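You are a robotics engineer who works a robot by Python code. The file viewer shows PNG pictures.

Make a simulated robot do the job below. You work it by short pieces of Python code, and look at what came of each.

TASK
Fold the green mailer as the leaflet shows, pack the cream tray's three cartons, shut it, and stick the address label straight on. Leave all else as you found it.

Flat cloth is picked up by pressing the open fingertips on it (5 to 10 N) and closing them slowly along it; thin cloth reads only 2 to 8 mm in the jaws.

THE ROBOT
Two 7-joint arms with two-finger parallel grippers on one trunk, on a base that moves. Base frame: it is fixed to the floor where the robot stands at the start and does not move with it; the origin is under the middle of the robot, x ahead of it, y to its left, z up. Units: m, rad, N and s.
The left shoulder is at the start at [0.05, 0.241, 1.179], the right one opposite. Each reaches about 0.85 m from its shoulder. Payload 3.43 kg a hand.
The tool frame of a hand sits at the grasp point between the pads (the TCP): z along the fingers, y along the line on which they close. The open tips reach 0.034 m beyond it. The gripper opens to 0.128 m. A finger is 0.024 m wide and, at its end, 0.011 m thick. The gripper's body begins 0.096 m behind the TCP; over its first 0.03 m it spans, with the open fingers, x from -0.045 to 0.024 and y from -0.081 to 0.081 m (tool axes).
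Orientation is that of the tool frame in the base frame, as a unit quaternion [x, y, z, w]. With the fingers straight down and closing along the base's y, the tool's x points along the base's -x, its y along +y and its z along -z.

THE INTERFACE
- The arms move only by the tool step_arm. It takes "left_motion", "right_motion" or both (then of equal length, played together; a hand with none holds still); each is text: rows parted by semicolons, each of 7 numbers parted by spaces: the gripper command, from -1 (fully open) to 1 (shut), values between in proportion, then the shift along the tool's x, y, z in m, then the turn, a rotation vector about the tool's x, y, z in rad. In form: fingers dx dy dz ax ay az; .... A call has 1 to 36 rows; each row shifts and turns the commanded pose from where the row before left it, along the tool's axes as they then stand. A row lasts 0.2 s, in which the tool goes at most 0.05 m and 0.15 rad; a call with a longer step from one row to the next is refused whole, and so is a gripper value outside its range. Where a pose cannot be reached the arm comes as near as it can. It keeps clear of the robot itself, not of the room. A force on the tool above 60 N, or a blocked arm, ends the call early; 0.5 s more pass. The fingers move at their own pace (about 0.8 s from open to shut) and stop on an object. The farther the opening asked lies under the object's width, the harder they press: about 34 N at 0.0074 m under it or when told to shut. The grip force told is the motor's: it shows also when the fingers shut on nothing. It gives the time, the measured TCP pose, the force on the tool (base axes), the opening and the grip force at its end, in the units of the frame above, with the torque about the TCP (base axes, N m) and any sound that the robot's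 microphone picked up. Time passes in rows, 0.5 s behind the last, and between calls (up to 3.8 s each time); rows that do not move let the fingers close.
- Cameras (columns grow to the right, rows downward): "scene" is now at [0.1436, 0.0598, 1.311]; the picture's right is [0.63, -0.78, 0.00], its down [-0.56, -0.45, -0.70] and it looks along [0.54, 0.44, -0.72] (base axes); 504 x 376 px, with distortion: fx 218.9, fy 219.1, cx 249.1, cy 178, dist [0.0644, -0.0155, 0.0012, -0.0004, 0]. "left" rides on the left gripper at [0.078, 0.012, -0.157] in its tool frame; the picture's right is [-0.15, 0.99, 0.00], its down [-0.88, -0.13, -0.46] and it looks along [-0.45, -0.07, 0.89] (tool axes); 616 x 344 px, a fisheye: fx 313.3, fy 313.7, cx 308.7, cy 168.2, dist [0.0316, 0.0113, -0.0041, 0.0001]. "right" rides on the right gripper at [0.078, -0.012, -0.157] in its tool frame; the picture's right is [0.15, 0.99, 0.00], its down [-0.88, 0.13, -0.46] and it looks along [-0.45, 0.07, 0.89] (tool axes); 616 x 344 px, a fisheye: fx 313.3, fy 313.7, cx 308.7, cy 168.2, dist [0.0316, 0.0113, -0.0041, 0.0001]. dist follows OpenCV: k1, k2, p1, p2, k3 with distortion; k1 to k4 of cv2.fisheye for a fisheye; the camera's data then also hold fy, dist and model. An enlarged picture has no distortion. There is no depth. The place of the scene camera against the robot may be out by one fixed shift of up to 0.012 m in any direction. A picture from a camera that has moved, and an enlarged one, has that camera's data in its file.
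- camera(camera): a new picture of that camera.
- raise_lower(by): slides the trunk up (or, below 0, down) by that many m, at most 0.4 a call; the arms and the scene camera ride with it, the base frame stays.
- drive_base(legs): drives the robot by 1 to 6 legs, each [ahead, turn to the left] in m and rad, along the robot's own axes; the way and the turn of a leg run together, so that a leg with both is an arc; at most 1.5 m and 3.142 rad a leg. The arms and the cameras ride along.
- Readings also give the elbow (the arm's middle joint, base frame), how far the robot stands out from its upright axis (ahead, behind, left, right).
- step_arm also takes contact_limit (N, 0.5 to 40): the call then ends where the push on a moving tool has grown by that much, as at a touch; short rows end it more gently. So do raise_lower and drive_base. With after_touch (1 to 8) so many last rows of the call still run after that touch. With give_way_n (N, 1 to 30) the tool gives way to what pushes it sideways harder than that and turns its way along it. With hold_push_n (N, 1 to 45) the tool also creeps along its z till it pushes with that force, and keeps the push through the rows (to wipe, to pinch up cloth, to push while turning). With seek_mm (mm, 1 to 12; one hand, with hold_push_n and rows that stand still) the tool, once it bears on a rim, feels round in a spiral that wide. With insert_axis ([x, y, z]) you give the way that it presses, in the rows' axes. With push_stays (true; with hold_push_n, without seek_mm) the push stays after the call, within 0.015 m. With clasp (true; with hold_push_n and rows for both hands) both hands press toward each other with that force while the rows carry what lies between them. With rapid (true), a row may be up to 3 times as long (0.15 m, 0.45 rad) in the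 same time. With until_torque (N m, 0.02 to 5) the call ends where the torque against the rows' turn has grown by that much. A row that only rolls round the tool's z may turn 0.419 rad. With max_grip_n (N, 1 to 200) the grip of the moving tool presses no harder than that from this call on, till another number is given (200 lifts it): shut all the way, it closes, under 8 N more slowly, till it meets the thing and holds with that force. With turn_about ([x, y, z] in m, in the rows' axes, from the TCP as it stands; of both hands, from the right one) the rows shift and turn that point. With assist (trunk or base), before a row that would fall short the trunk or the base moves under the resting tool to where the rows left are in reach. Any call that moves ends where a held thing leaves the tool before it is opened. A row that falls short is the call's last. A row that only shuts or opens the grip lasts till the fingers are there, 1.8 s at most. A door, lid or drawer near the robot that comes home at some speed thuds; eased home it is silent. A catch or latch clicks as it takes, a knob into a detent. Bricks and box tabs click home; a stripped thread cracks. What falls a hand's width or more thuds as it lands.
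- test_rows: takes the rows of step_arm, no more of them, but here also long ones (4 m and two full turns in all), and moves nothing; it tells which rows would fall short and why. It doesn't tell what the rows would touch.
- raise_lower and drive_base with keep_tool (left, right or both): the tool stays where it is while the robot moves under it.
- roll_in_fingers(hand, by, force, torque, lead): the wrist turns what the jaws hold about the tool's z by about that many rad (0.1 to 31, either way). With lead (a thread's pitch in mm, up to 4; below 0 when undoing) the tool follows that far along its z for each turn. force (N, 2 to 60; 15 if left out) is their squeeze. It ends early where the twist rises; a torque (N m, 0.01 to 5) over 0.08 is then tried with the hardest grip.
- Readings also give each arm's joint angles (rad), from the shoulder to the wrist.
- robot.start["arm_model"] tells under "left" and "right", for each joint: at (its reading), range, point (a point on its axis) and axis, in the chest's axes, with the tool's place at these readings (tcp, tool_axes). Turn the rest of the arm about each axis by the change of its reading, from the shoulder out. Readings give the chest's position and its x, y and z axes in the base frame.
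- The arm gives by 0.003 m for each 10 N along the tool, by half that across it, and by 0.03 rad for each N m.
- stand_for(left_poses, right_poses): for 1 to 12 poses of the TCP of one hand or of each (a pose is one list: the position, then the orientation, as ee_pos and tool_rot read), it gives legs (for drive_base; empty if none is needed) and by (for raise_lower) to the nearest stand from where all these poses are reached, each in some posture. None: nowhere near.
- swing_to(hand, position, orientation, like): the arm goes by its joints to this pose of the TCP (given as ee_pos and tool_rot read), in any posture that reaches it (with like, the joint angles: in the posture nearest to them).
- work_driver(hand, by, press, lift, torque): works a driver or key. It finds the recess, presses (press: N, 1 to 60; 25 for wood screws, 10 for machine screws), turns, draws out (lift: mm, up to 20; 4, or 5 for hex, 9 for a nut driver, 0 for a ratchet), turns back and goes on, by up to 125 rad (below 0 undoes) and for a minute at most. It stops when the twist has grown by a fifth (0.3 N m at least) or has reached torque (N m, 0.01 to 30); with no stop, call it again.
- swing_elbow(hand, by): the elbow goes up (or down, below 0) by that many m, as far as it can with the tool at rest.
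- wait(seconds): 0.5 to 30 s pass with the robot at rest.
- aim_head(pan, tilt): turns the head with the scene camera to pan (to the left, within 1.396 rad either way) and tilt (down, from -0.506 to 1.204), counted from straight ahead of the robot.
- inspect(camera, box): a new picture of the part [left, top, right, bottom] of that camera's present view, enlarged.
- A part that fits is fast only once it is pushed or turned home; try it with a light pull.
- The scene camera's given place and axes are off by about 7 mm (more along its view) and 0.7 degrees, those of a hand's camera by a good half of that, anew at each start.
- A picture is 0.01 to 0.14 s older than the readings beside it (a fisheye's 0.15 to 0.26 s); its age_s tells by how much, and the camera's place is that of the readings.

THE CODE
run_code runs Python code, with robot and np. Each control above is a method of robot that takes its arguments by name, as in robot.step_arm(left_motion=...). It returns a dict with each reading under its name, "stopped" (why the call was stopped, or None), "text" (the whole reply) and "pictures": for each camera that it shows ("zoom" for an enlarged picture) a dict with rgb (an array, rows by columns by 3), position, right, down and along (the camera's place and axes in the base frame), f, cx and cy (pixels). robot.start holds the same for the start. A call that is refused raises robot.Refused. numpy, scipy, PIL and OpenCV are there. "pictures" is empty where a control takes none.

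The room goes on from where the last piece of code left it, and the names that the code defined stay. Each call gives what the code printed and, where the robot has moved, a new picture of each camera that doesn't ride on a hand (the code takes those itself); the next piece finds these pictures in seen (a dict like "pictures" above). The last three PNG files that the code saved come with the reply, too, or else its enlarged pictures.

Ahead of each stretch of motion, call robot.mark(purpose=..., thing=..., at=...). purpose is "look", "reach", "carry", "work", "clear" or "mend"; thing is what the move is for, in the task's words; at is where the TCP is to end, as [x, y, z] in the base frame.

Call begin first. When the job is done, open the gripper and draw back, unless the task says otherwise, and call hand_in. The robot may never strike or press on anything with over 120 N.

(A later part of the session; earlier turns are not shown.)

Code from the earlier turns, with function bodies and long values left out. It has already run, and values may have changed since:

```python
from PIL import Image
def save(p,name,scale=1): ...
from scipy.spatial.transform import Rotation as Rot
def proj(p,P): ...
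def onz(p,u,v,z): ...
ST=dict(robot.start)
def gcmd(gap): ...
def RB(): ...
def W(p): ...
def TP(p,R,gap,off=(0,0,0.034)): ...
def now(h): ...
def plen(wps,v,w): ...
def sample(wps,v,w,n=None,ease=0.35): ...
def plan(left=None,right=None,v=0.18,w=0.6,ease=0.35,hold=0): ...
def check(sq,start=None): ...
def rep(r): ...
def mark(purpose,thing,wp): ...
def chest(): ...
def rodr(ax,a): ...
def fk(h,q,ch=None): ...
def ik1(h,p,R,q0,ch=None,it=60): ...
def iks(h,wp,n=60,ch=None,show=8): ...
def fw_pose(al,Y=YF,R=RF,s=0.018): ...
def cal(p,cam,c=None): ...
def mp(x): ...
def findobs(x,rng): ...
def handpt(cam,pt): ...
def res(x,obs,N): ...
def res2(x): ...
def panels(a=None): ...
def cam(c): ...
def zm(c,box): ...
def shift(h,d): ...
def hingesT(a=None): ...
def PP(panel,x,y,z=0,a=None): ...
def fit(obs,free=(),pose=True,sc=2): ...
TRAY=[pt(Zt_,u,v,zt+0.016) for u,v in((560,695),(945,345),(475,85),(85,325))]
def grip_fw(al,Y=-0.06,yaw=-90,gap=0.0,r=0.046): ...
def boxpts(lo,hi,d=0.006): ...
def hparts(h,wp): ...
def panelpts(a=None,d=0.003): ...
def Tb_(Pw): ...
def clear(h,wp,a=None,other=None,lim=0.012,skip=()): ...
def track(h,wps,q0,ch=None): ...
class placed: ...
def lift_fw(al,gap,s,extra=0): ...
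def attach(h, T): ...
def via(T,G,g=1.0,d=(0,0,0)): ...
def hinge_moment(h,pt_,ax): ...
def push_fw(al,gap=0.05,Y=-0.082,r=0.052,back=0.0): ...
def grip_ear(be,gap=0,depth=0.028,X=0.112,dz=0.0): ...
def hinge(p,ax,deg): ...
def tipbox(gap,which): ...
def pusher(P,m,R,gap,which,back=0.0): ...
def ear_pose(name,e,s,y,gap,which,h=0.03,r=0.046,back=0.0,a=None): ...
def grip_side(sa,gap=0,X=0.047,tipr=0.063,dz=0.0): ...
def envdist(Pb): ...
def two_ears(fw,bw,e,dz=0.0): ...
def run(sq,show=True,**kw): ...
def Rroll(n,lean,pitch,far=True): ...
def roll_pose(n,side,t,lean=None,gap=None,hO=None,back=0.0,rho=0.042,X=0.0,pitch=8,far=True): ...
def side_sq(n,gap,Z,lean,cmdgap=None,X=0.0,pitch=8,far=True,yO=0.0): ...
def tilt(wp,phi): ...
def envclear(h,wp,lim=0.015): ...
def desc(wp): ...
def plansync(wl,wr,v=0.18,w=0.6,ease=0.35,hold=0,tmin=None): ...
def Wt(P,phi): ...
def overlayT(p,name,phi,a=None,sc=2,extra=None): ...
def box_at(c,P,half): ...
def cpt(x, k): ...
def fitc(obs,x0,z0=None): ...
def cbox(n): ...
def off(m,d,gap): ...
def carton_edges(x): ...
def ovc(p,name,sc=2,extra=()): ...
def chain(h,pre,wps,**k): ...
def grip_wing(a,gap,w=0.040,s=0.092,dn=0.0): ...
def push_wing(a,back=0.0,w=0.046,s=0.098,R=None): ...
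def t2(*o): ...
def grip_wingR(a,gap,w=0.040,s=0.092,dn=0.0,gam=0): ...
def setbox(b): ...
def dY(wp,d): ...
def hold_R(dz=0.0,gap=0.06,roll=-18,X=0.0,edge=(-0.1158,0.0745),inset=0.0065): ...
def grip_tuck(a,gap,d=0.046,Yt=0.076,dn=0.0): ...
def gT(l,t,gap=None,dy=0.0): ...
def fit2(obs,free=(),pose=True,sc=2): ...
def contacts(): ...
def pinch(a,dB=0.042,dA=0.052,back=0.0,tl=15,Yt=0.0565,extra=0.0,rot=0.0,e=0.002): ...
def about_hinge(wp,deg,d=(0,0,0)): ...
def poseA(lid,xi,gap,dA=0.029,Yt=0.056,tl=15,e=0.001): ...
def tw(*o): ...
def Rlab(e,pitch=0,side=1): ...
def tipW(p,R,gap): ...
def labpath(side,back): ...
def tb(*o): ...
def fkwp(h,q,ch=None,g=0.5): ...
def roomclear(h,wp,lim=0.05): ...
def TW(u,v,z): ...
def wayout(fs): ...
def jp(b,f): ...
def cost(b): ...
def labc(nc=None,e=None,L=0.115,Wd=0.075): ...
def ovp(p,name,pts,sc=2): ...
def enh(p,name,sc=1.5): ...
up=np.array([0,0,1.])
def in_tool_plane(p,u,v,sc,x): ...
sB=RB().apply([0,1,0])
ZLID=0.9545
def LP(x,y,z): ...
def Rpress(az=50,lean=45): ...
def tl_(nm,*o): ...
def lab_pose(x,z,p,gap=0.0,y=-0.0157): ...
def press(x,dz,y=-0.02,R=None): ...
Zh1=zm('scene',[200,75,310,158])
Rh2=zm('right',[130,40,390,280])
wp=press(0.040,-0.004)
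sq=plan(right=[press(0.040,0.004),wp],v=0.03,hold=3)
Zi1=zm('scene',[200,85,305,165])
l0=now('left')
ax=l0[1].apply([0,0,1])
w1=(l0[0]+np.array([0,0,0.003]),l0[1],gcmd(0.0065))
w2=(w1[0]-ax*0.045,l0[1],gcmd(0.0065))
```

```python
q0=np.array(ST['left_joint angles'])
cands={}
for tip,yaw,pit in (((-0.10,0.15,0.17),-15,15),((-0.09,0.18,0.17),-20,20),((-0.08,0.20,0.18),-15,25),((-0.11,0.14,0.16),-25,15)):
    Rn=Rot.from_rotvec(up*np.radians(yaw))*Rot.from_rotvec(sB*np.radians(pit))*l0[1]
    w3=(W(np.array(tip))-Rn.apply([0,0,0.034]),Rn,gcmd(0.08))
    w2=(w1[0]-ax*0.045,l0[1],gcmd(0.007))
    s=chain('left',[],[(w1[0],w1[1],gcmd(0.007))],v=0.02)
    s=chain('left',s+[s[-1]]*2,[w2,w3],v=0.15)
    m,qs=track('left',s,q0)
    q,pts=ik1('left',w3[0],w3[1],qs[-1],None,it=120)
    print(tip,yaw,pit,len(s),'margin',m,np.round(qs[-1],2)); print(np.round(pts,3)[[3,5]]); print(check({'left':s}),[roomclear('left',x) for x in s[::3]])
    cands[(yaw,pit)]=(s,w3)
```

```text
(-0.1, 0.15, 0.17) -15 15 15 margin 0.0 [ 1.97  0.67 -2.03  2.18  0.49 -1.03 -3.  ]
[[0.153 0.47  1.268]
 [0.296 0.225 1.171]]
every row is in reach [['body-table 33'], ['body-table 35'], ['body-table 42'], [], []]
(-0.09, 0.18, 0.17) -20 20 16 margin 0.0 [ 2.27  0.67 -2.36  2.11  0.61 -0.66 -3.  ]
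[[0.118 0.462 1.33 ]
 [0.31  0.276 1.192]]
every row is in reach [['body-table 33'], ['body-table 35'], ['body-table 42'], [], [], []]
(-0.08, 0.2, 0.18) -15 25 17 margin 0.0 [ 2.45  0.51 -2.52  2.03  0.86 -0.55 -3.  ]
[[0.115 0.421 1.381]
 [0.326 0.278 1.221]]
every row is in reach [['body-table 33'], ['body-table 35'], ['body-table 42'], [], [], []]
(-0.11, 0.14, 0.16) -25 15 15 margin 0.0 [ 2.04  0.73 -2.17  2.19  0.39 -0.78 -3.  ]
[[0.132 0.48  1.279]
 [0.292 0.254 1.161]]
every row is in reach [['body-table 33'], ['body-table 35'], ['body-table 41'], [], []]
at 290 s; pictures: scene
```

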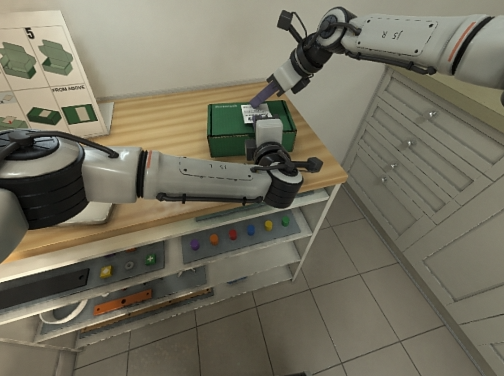

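```python
cands={}
for tip,yaw,pit,roll in (((-0.10,0.15,0.17),-20,15,-40),((-0.10,0.15,0.17),-20,15,40),((-0.10,0.17,0.17),-20,15,30),((-0.10,0.17,0.17),-20,15,-30)):
    Rn=Rot.from_rotvec(up*np.radians(yaw))*Rot.from_rotvec(sB*np.radians(pit))*l0[1]*Rot.from_rotvec([0,0,np.radians(roll)])
    w3=(W(np.array(tip))-Rn.apply([0,0,0.034]),Rn,gcmd(0.08))
    w2=(w1[0]-ax*0.045,l0[1],gcmd(0.007))
    s=chain('left',[],[(w1[0],w1[1],gcmd(0.007))],v=0.02)
    s=chain('left',s+[s[-1]]*2,[w2,w3],v=0.15)
    m,qs=track('left',s,q0)
    q,pts=ik1('left',w3[0],w3[1],qs[-1],None,it=120)
    print(tip,yaw,pit,roll,len(s),'margin',m,np.round(qs[-1],2)); print(np.round(pts,3)[[3,5]]); print(check({'left':s}),[roomclear('left',x) for x in s[::3]])
    cands[(yaw,pit,roll)]=(s,w3)
```

```text
(-0.1, 0.15, 0.17) -20 15 -40 15 margin 0.1648378116668474 [ 1.48  0.81 -1.49  2.17  0.5  -1.08 -2.77]
[[0.134 0.498 1.158]
 [0.297 0.246 1.171]]
every row is in reach [['body-table 33'], ['body-table 35'], ['body-table 42'], [], []]
(-0.1, 0.15, 0.17) -20 15 40 16 margin None [ 2.38  0.32 -2.55  2.18  0.26 -0.8  -3.  ]
Traceback (most recent call last):
  File "code159", line 11, in <module>
    print(tip,yaw,pit,roll,len(s),'margin',m,np.round(qs[-1],2)); print(np.round(pts,3)[[3,5]]); print(check({'left':s}),[roomclear('left',x) for x in s[::3]])
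                                                                        ~~~~~~~~^^^^^^^
TypeError: unsupported operand type(s) for *: 'NoneType' and 'float'
at 290 s; pictures: scene
```

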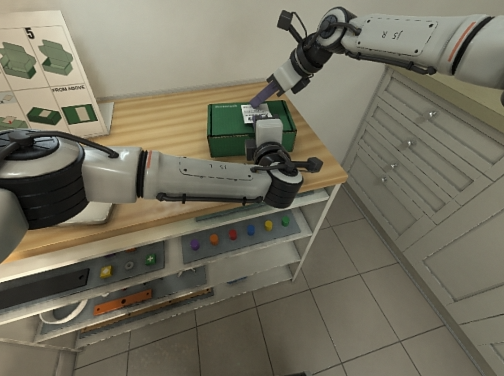

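```python
s,w3=cands[(-20,15,-40)]
for x in s:
    P=np.concatenate(list(hparts('left',x).values())); Q=RB().inv().apply(W(P)-LP(0,0,0))
    m=(abs(Q[:,0])<0.085)&(abs(Q[:,1])<0.125)
    print(desc(x)[:32],'gap %.3f'%((1-x[2])*.064), np.round(Q[m,2].min(),4) if m.any() else None)
mark('clear','address label',w3)
r=run({'left':s})
Zi2=zm('scene',[200,85,305,165]); save(Zi2,'a.png',2); save(cam('right'),'b.png',2); save(cam('left'),'c.png',2)
```

```text
tip [-0.029  -0.0155  0.0853] z  gap 0.002 0.0016
tip [-0.029  -0.0155  0.0868] z  gap 0.005 0.0014
tip [-0.029  -0.0155  0.0876] z  gap 0.007 0.0012
tip [-0.029  -0.0155  0.0876] z  gap 0.007 0.0012
tip [-0.029  -0.0155  0.0876] z  gap 0.007 0.0012
tip [-0.0429 -0.0171  0.0895] z  gap 0.007 0.0031
tip [-0.0685 -0.0168  0.0944] z  gap 0.007 0.0085
tip [-0.0838 -0.0122  0.1002] z  gap 0.015 0.042
tip [-0.0961 -0.0023  0.107 ] z  gap 0.025 None
tip [-0.1054  0.0132  0.1153] z  gap 0.035 None
tip [-0.1113  0.0346  0.1251] z  gap 0.045 None
tip [-0.1134  0.0617  0.1365] z  gap 0.056 None
tip [-0.1111  0.0949  0.1495] z  gap 0.066 None
tip [-0.1046  0.1312  0.1631] z  gap 0.076 None
tip [-0.1   0.15  0.17] z [ 0.84 gap 0.080 None
t 294.2 stopped: None ["left joints allow a turn about the tool's z of: [1.222, -5.585]"]
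  left tip [-0.1007  0.1504  0.1693] err [-0.0007  0.0003 -0.0008] 0.006 F [ 0.  -0.3 -0.1] T [-0.   -0.04  0.02] gap 0.0805 grip 0.1 q [1.573, 0.812, -1.593, 2.175, 0.506, -1.051, -2.704]
  right tip [ 0.0495 -0.0128  0.0803] err [0.0001 0.0004 0.0064] 0.009 F [-1.7 -1.1  8.7] T [ 0.02 -0.01  0.01] gap 0.0 grip 24.8 q [1.656, 0.417, -1.831, 0.904, -0.977, 0.787, -0.6]
  chest [-0.0014, -0.0149, 1.1766]
at 294 s; pictures: scene, a.png, b.png, c.png
```

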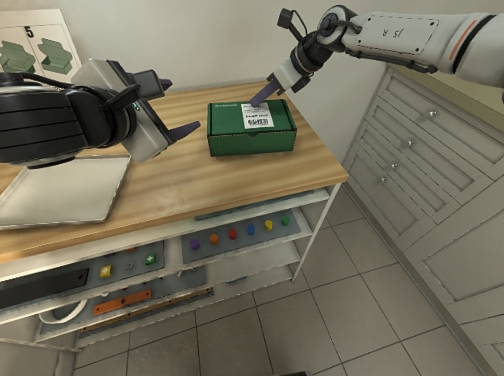

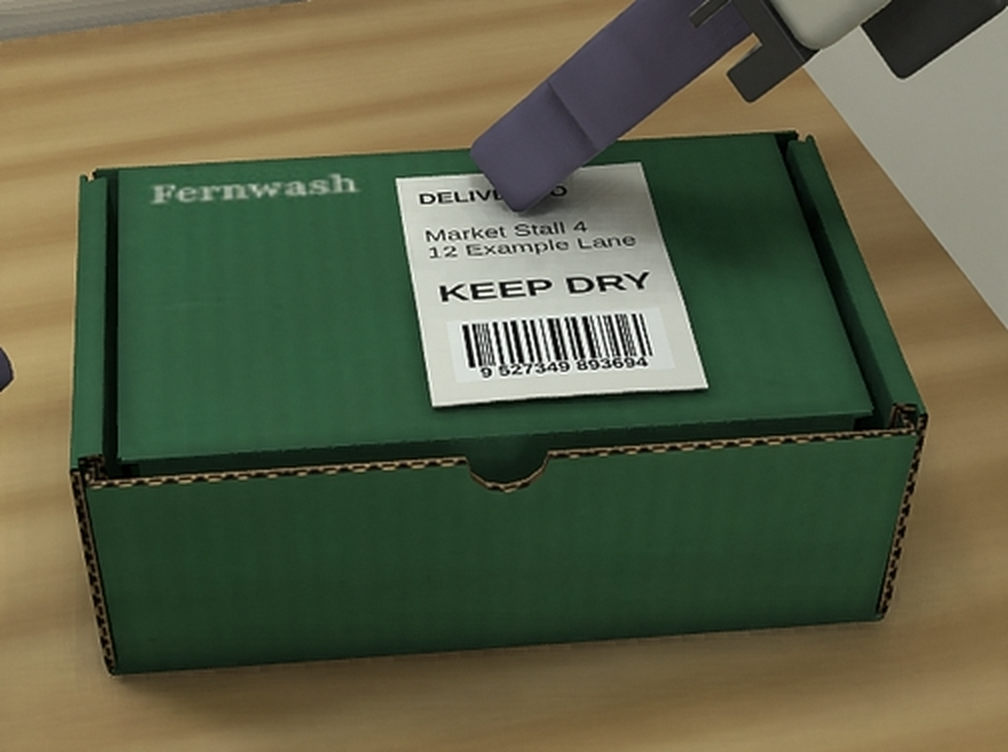

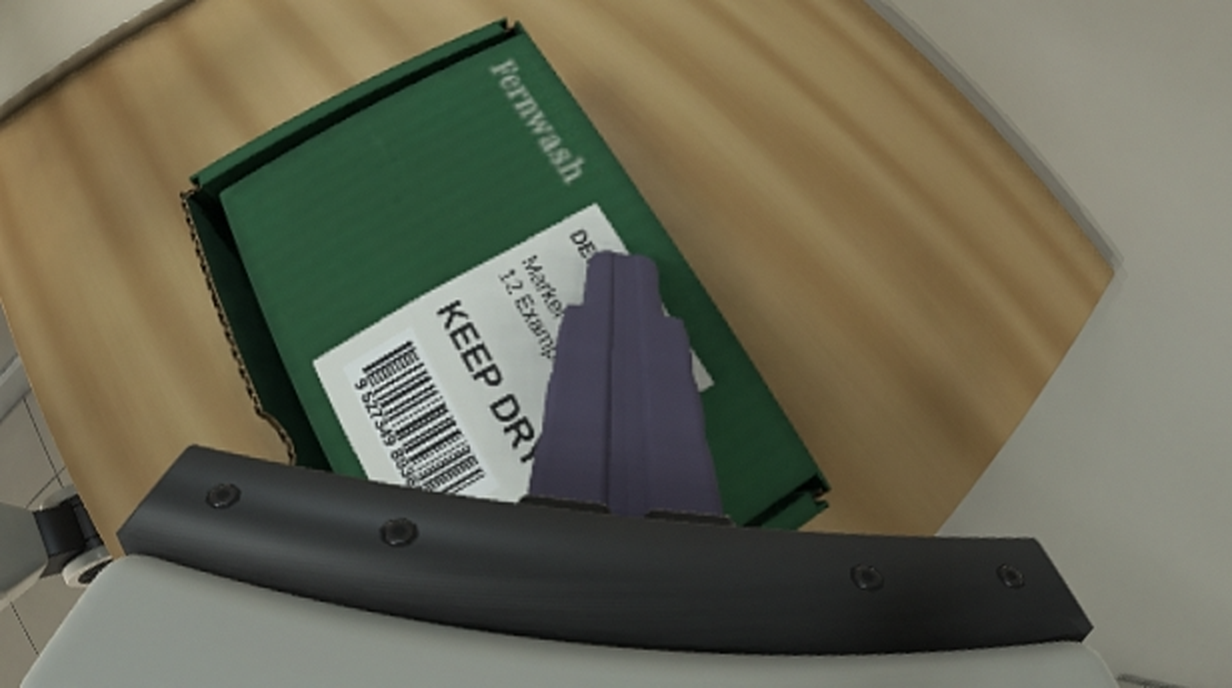

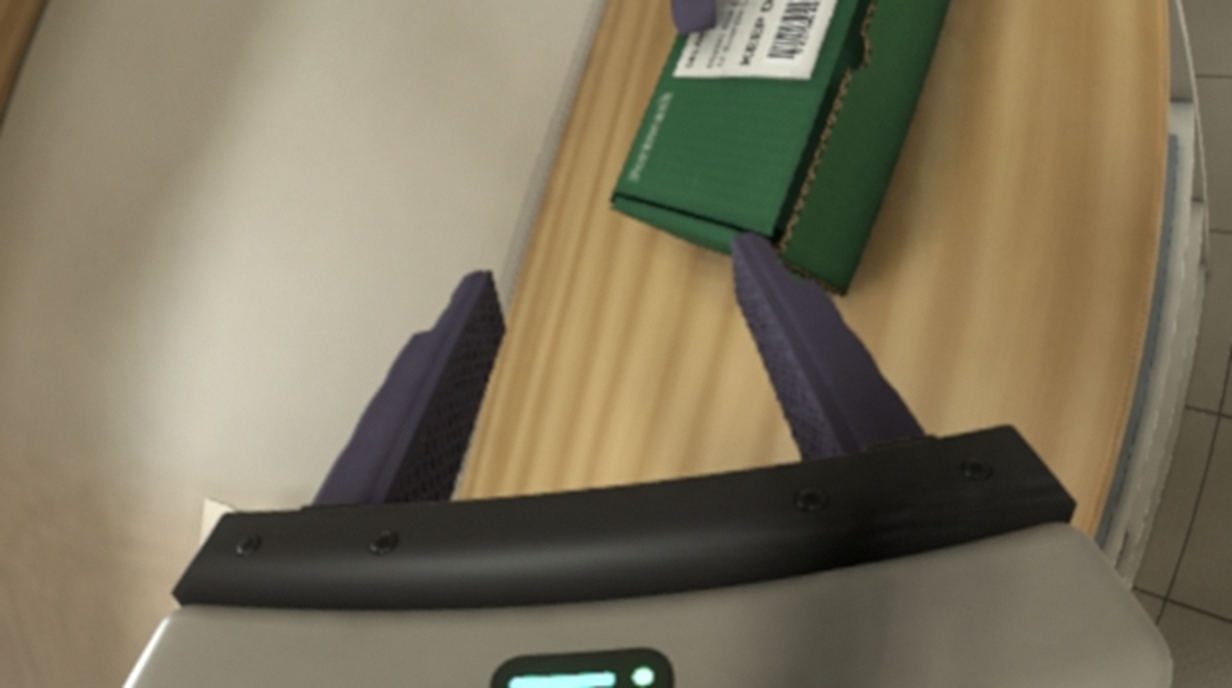

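```python
wp=press(0.002,-0.0045)
mark('work','address label',wp)
s=chain('right',[],[press(0.038,0.008),press(0.021,0.013),press(0.003,0.008)],v=0.08,ease=0.2)
s=chain('right',s,[wp],v=0.03,ease=0.2); s+= [s[-1]]*3
print(len(s),check({'right':s}))
r=run({'right':s})
Zi3=zm('scene',[200,85,305,165]); save(Zi3,'a.png',2)
```

```text
12 every row is in reach
t 296.7 stopped: None ["right joints allow a turn about the tool's z of: [4.014, -2.618]"]
  left tip [-0.1006  0.1501  0.1693] err [-0.0007 -0.0001 -0.0008] 0.006 F [ 0.5 -0.1  0.1] T [ 0.01 -0.01  0.  ] gap 0.0805 grip 0.0 q [1.573, 0.81, -1.593, 2.175, 0.508, -1.052, -2.704]
  right tip [ 0.0125 -0.0131  0.0789] err [0.001  0.0001 0.0066] 0.012 F [-0.  -2.   9.4] T [ 0.04 -0.06  0.01] gap 0.0 grip 25.4 q [1.719, 0.538, -1.901, 1.183, -1.066, 0.686, -0.433]
  chest [-0.0012, -0.0149, 1.1766]
at 297 s; pictures: scene, a.png
```

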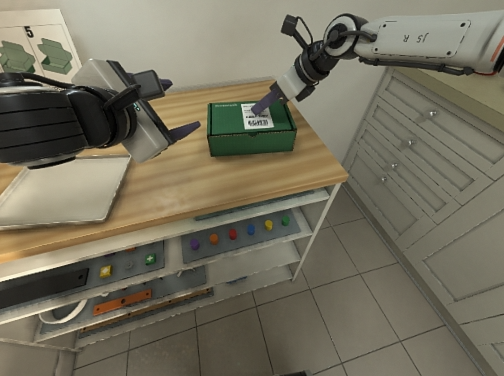

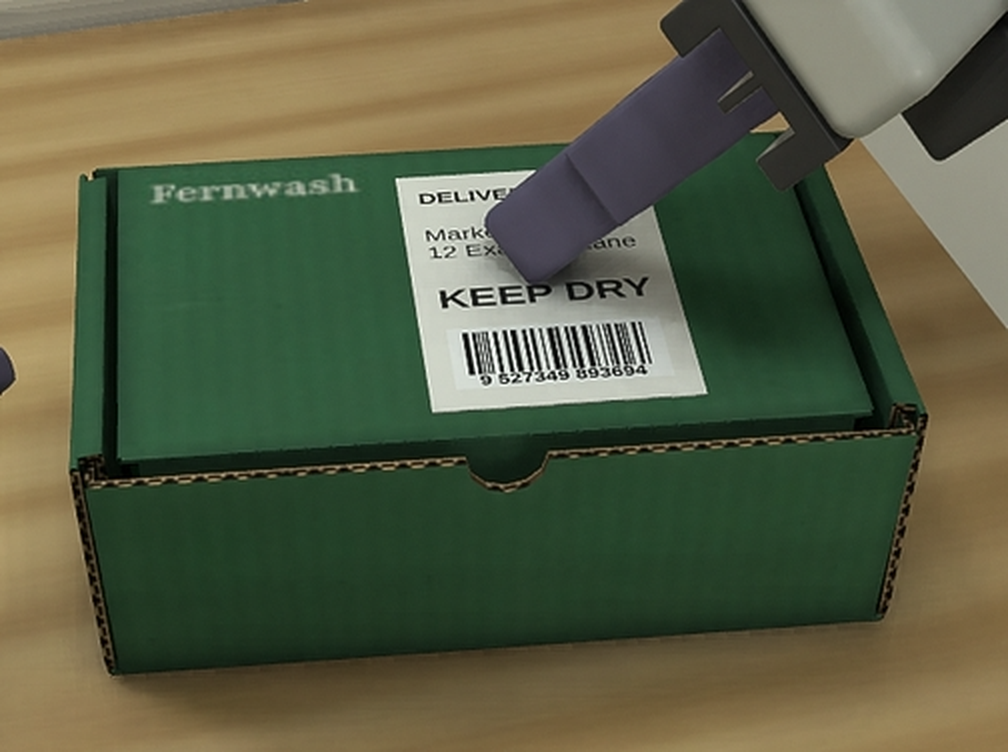

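```python
wp=press(-0.038,-0.0045)
mark('work','address label',wp)
s=chain('right',[],[press(0.000,0.008),press(-0.018,0.013),press(-0.037,0.008)],v=0.08,ease=0.2)
s=chain('right',s,[wp],v=0.03,ease=0.2); s+= [s[-1]]*3
print(len(s),check({'right':s}))
r=run({'right':s})
Zi4=zm('scene',[200,85,305,165]); save(Zi4,'a.png',2); save(cam('right'),'b.png',2)
```

```text
12 every row is in reach
t 299.2 stopped: None ["right joints allow a turn about the tool's z of: [3.84, -2.793]"]
  left tip [-0.1006  0.1501  0.1692] err [-0.0007 -0.0001 -0.0009] 0.006 F [-0.1 -0.2  0.2] T [-0.01  0.01  0.01] gap 0.0805 grip 0.2 q [1.566, 0.81, -1.595, 2.175, 0.497, -1.051, -2.7]
  right tip [-0.0261 -0.0138  0.0774] err [ 0.0025 -0.0007  0.0063] 0.012 F [-0.9 -1.   9.1] T [ 0.04 -0.03 -0.03] gap 0.0 grip 24.6 q [1.796, 0.628, -1.993, 1.421, -1.159, 0.592, -0.272]
  chest [-0.001, -0.0153, 1.1792]
at 299 s; pictures: scene, a.png, b.png
```

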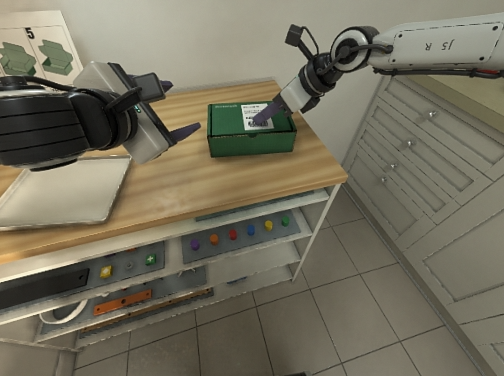

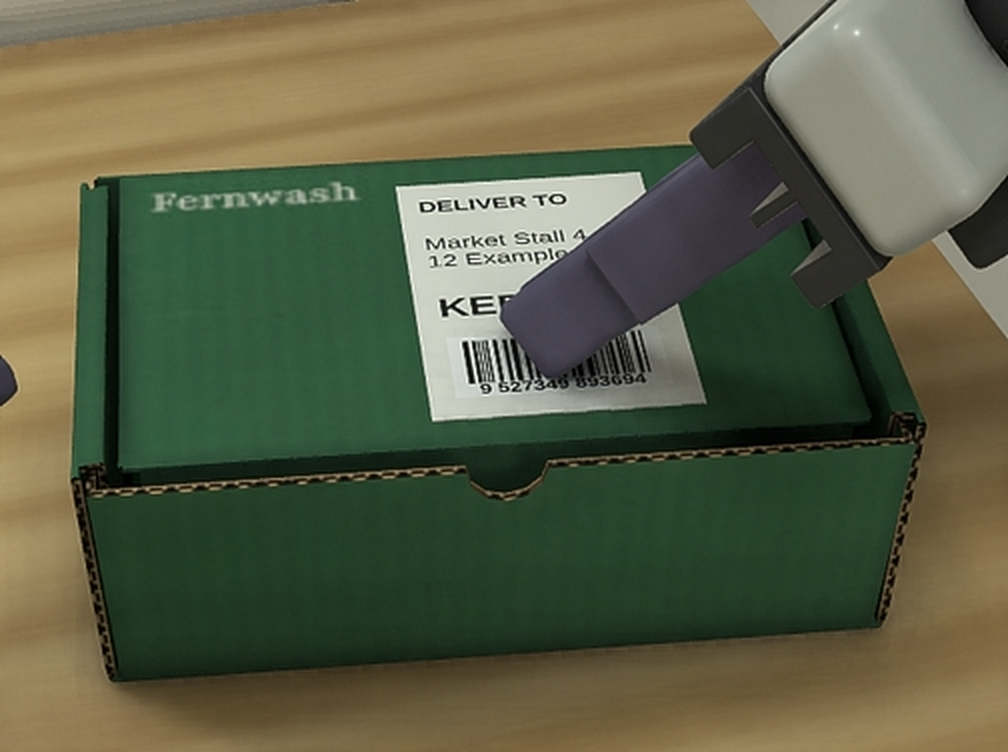

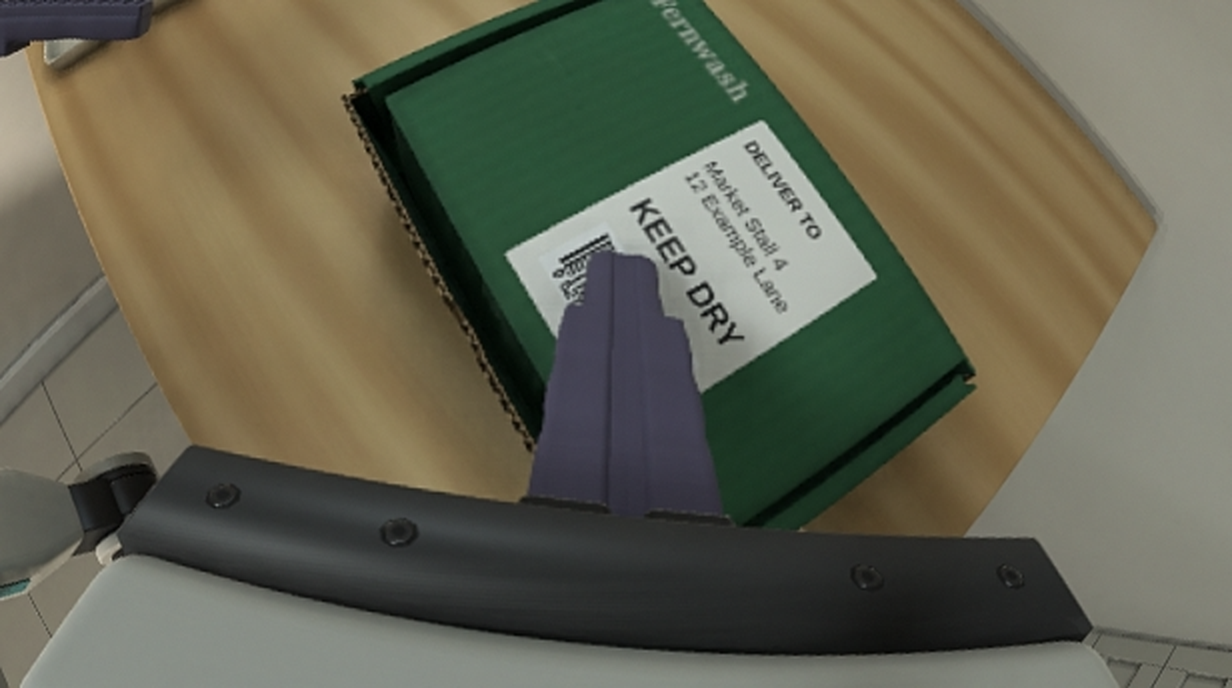

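```python
r0=now('right')
wa=(r0[0]+np.array([0,0,0.03])+RB().apply([-0.004,-0.006,0]),r0[1],1.0)
wb=(r0[0]+RB().apply([-0.07,-0.11,0.11]),r0[1],gcmd(0.08))
s=chain('right',[],[wa,wb],v=0.15); s+=[s[-1]]
m,qs=track('right',s,np.array(ST['right_joint angles'])); print(len(s),m,np.round(qs[-1],2),[roomclear('right',x) for x in s[::3]])
t=check({'right':s}); print(t)
if 'every row' in t:
    mark('clear','address label',wb)
    r=run({'right':s})
    Zi5=zm('scene',[200,85,305,165]); save(Zi5,'a.png',2); Ri5=cam('right'); save(Ri5,'b.png',2); save(cam('scene'),'c.png',2)
```

```text
9 0.5724263389274082 [ 2.06  1.02 -1.96  1.69 -1.1   0.88 -0.34] [[], [], []]
every row is in reach
t 301.3 stopped: None ["right joints allow a turn about the tool's z of: [3.665, -2.618]"]
  left tip [-0.0997  0.1503  0.1693] err [ 0.0003  0.0002 -0.0007] 0.005 F [ 0.4 -0.8 -0.2] T [0.01 0.01 0.02] gap 0.0805 grip 0.1 q [1.566, 0.81, -1.595, 2.175, 0.496, -1.049, -2.698]
  right tip [-0.0984 -0.1236  0.1817] err [ 0.0002 -0.0003  0.0007] 0.007 F [-0.3  0.2 -0.9] T [-0.    0.02 -0.01] gap 0.0796 grip 0.0 q [2.059, 1.028, -1.951, 1.702, -1.108, 0.876, -0.325]
  chest [0.0009, -0.0143, 1.1801]
at 301 s; pictures: scene, a.png, b.png, c.png
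```

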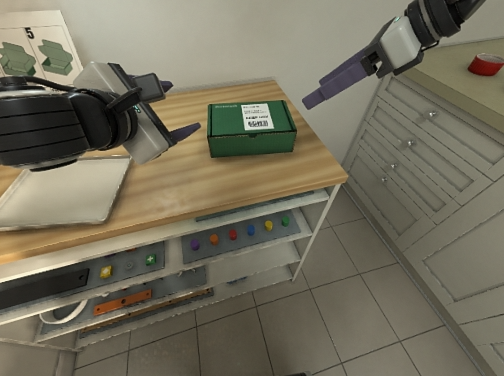

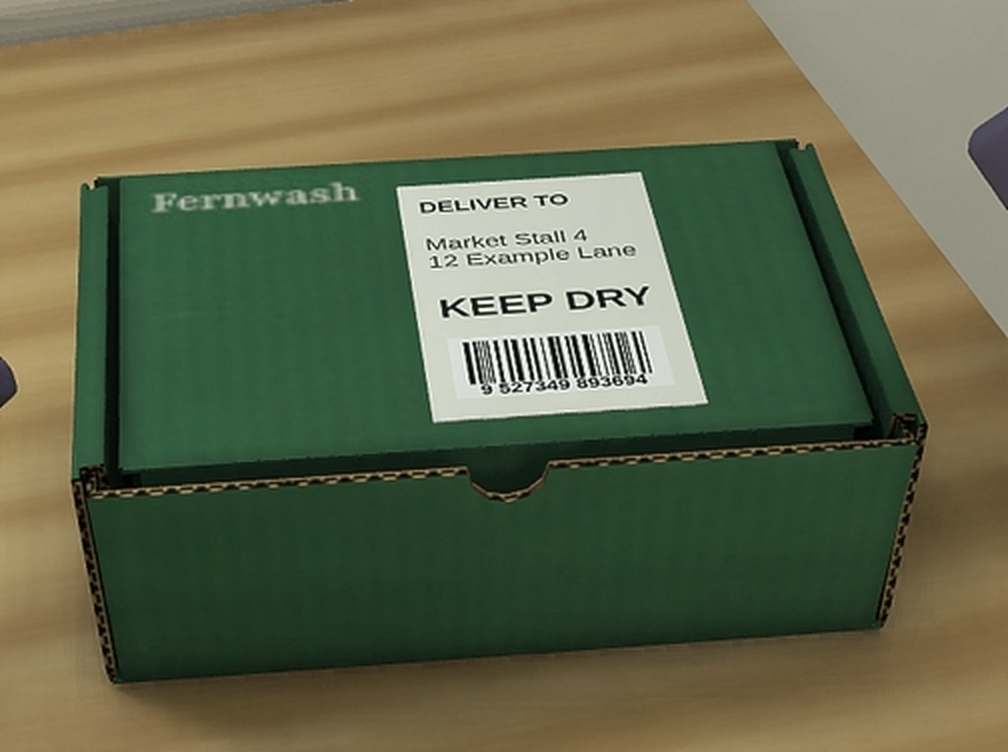

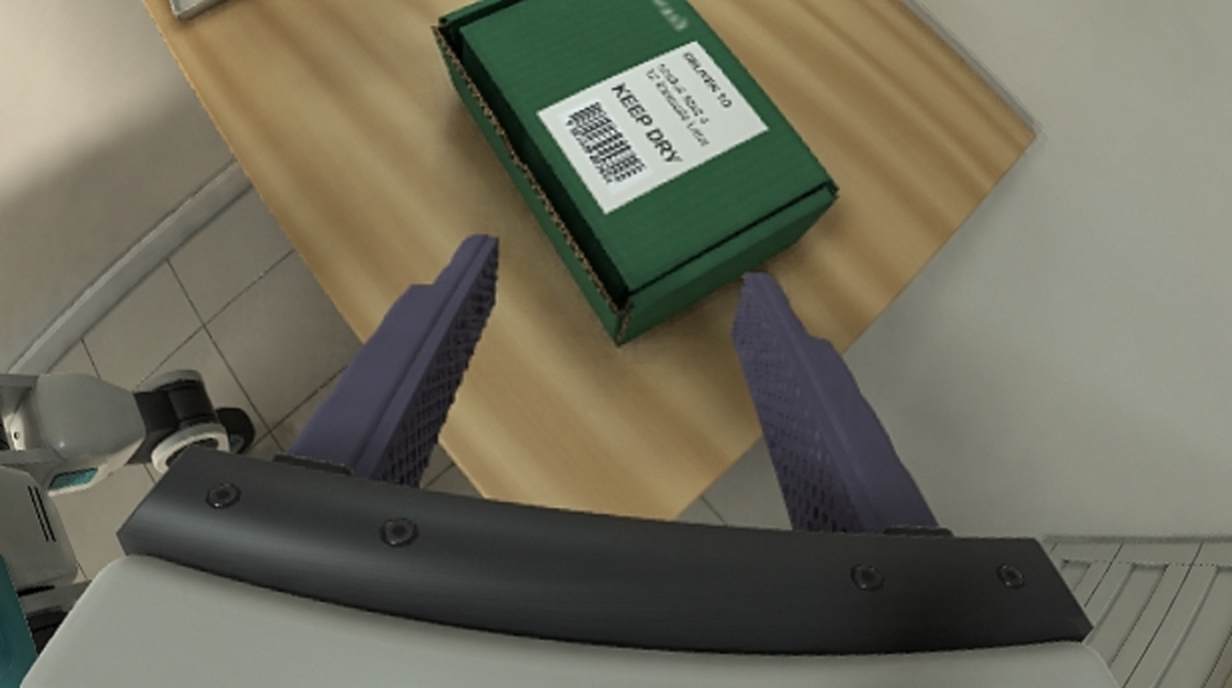

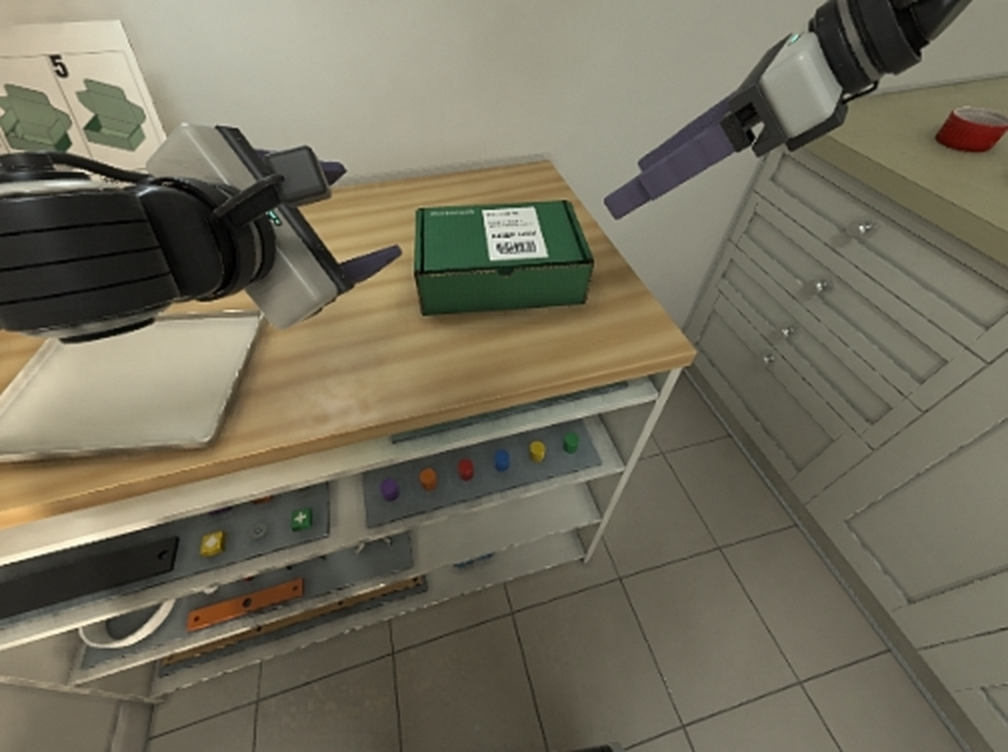

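```python
import cv2
def pz(u,v,z=ZLID+0.001): 
    return RB().inv().apply(onz(Zi5,(u+.5)/2-.5,(v+.5)/2-.5,z)-LP(0,0,0))
lid=np.array([pz(*p) for p in((120,177),(778,141),(873,422),(121,469))]); lab=np.array([pz(*p) for p in((397,186),(641,172),(708,403),(433,422))])
print(lid,lab)
def ang(q): 
    a=(q[0]-q[3])+(q[1]-q[2]); b=(q[0]-q[1])+(q[3]-q[2]); return np.degrees(np.arctan2(a[1],a[0])),np.degrees(np.arctan2(-b[0],b[1]))
print(ang(lid),ang(lab),lab.mean(0)-lid.mean(0))
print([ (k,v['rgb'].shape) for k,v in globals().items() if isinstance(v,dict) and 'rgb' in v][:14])
save(robot.start['pictures']['scene'],'a.png',2)
```

```text
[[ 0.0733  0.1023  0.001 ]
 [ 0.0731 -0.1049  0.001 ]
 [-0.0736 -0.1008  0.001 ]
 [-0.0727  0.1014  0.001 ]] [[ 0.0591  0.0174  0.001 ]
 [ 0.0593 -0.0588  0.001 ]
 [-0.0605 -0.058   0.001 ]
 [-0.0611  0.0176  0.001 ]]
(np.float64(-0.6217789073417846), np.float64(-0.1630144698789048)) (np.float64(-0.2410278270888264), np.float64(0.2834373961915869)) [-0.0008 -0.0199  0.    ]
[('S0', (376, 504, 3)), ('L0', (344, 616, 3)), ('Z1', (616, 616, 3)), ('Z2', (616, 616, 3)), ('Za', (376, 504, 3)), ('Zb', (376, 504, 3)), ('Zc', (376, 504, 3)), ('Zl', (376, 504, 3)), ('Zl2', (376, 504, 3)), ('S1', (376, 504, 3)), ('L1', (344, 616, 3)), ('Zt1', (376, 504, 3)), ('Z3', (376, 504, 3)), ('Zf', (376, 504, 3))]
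at 301 s; pictures: a.png
```

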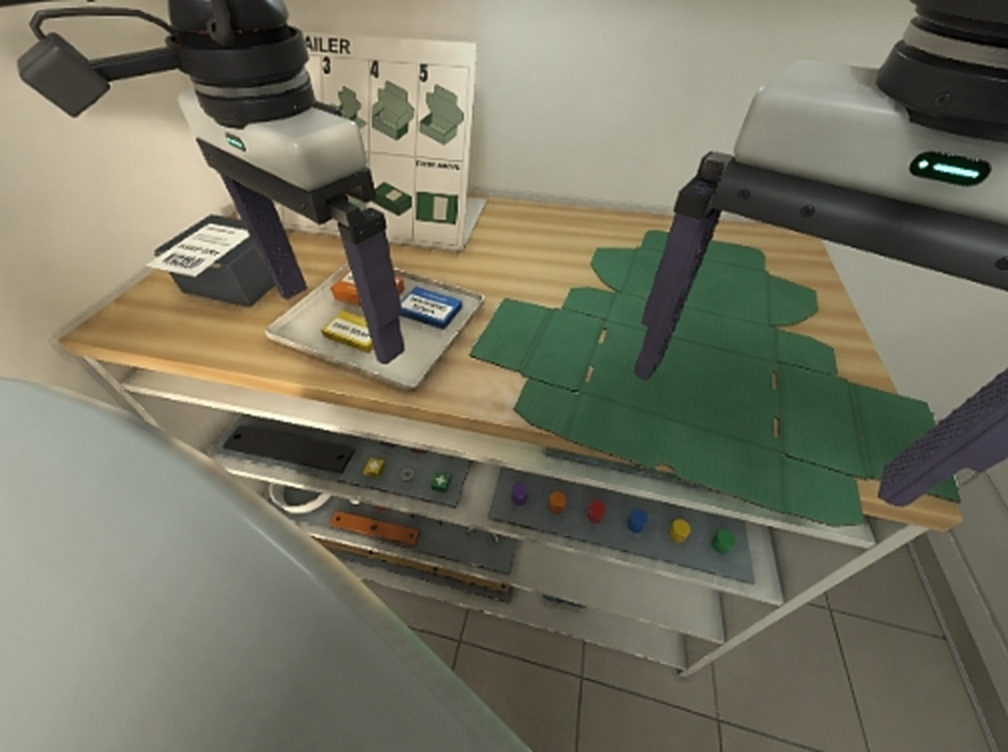

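```python
S=cam('scene'); im=Image.fromarray(S['rgb']).resize((1008,752),Image.LANCZOS)
from PIL import ImageDraw
d=ImageDraw.Draw(im)
for P in TRAY:
    try:
        u,v=np.ravel(proj(S,np.array(P)))[:2]; d.ellipse([2*u-4,2*v-4,2*u+4,2*v+4],outline='red',width=2); print(P,u,v)
    except Exception as e: print(e)
im.save('a.png')
```

```text
[0.3469 0.3576 0.8968] 104.0430707954109 219.84012885712633
[0.5374 0.4036 0.8968] 131.09675170310038 154.64241910317554
[0.4811 0.6327 0.8968] 31.39100318864149 159.31027260709286
[0.2923 0.586  0.8968] -26.69710454251114 229.52161791641083
at 301 s; pictures: a.png
```

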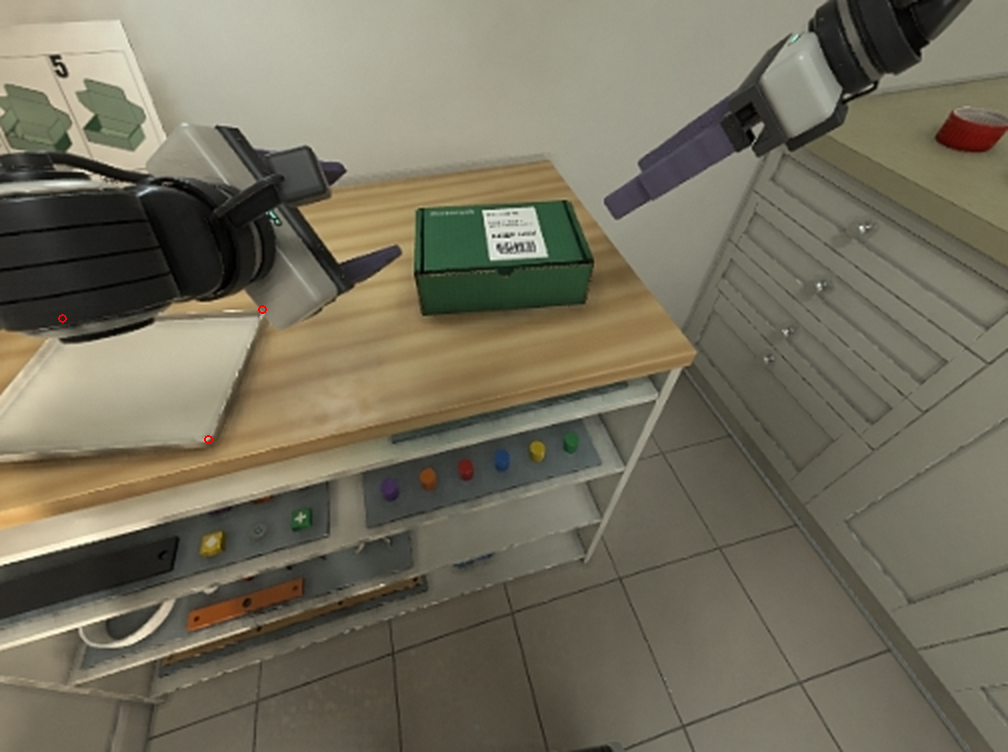

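Request:
hand_in()

```text
Handed in.
```

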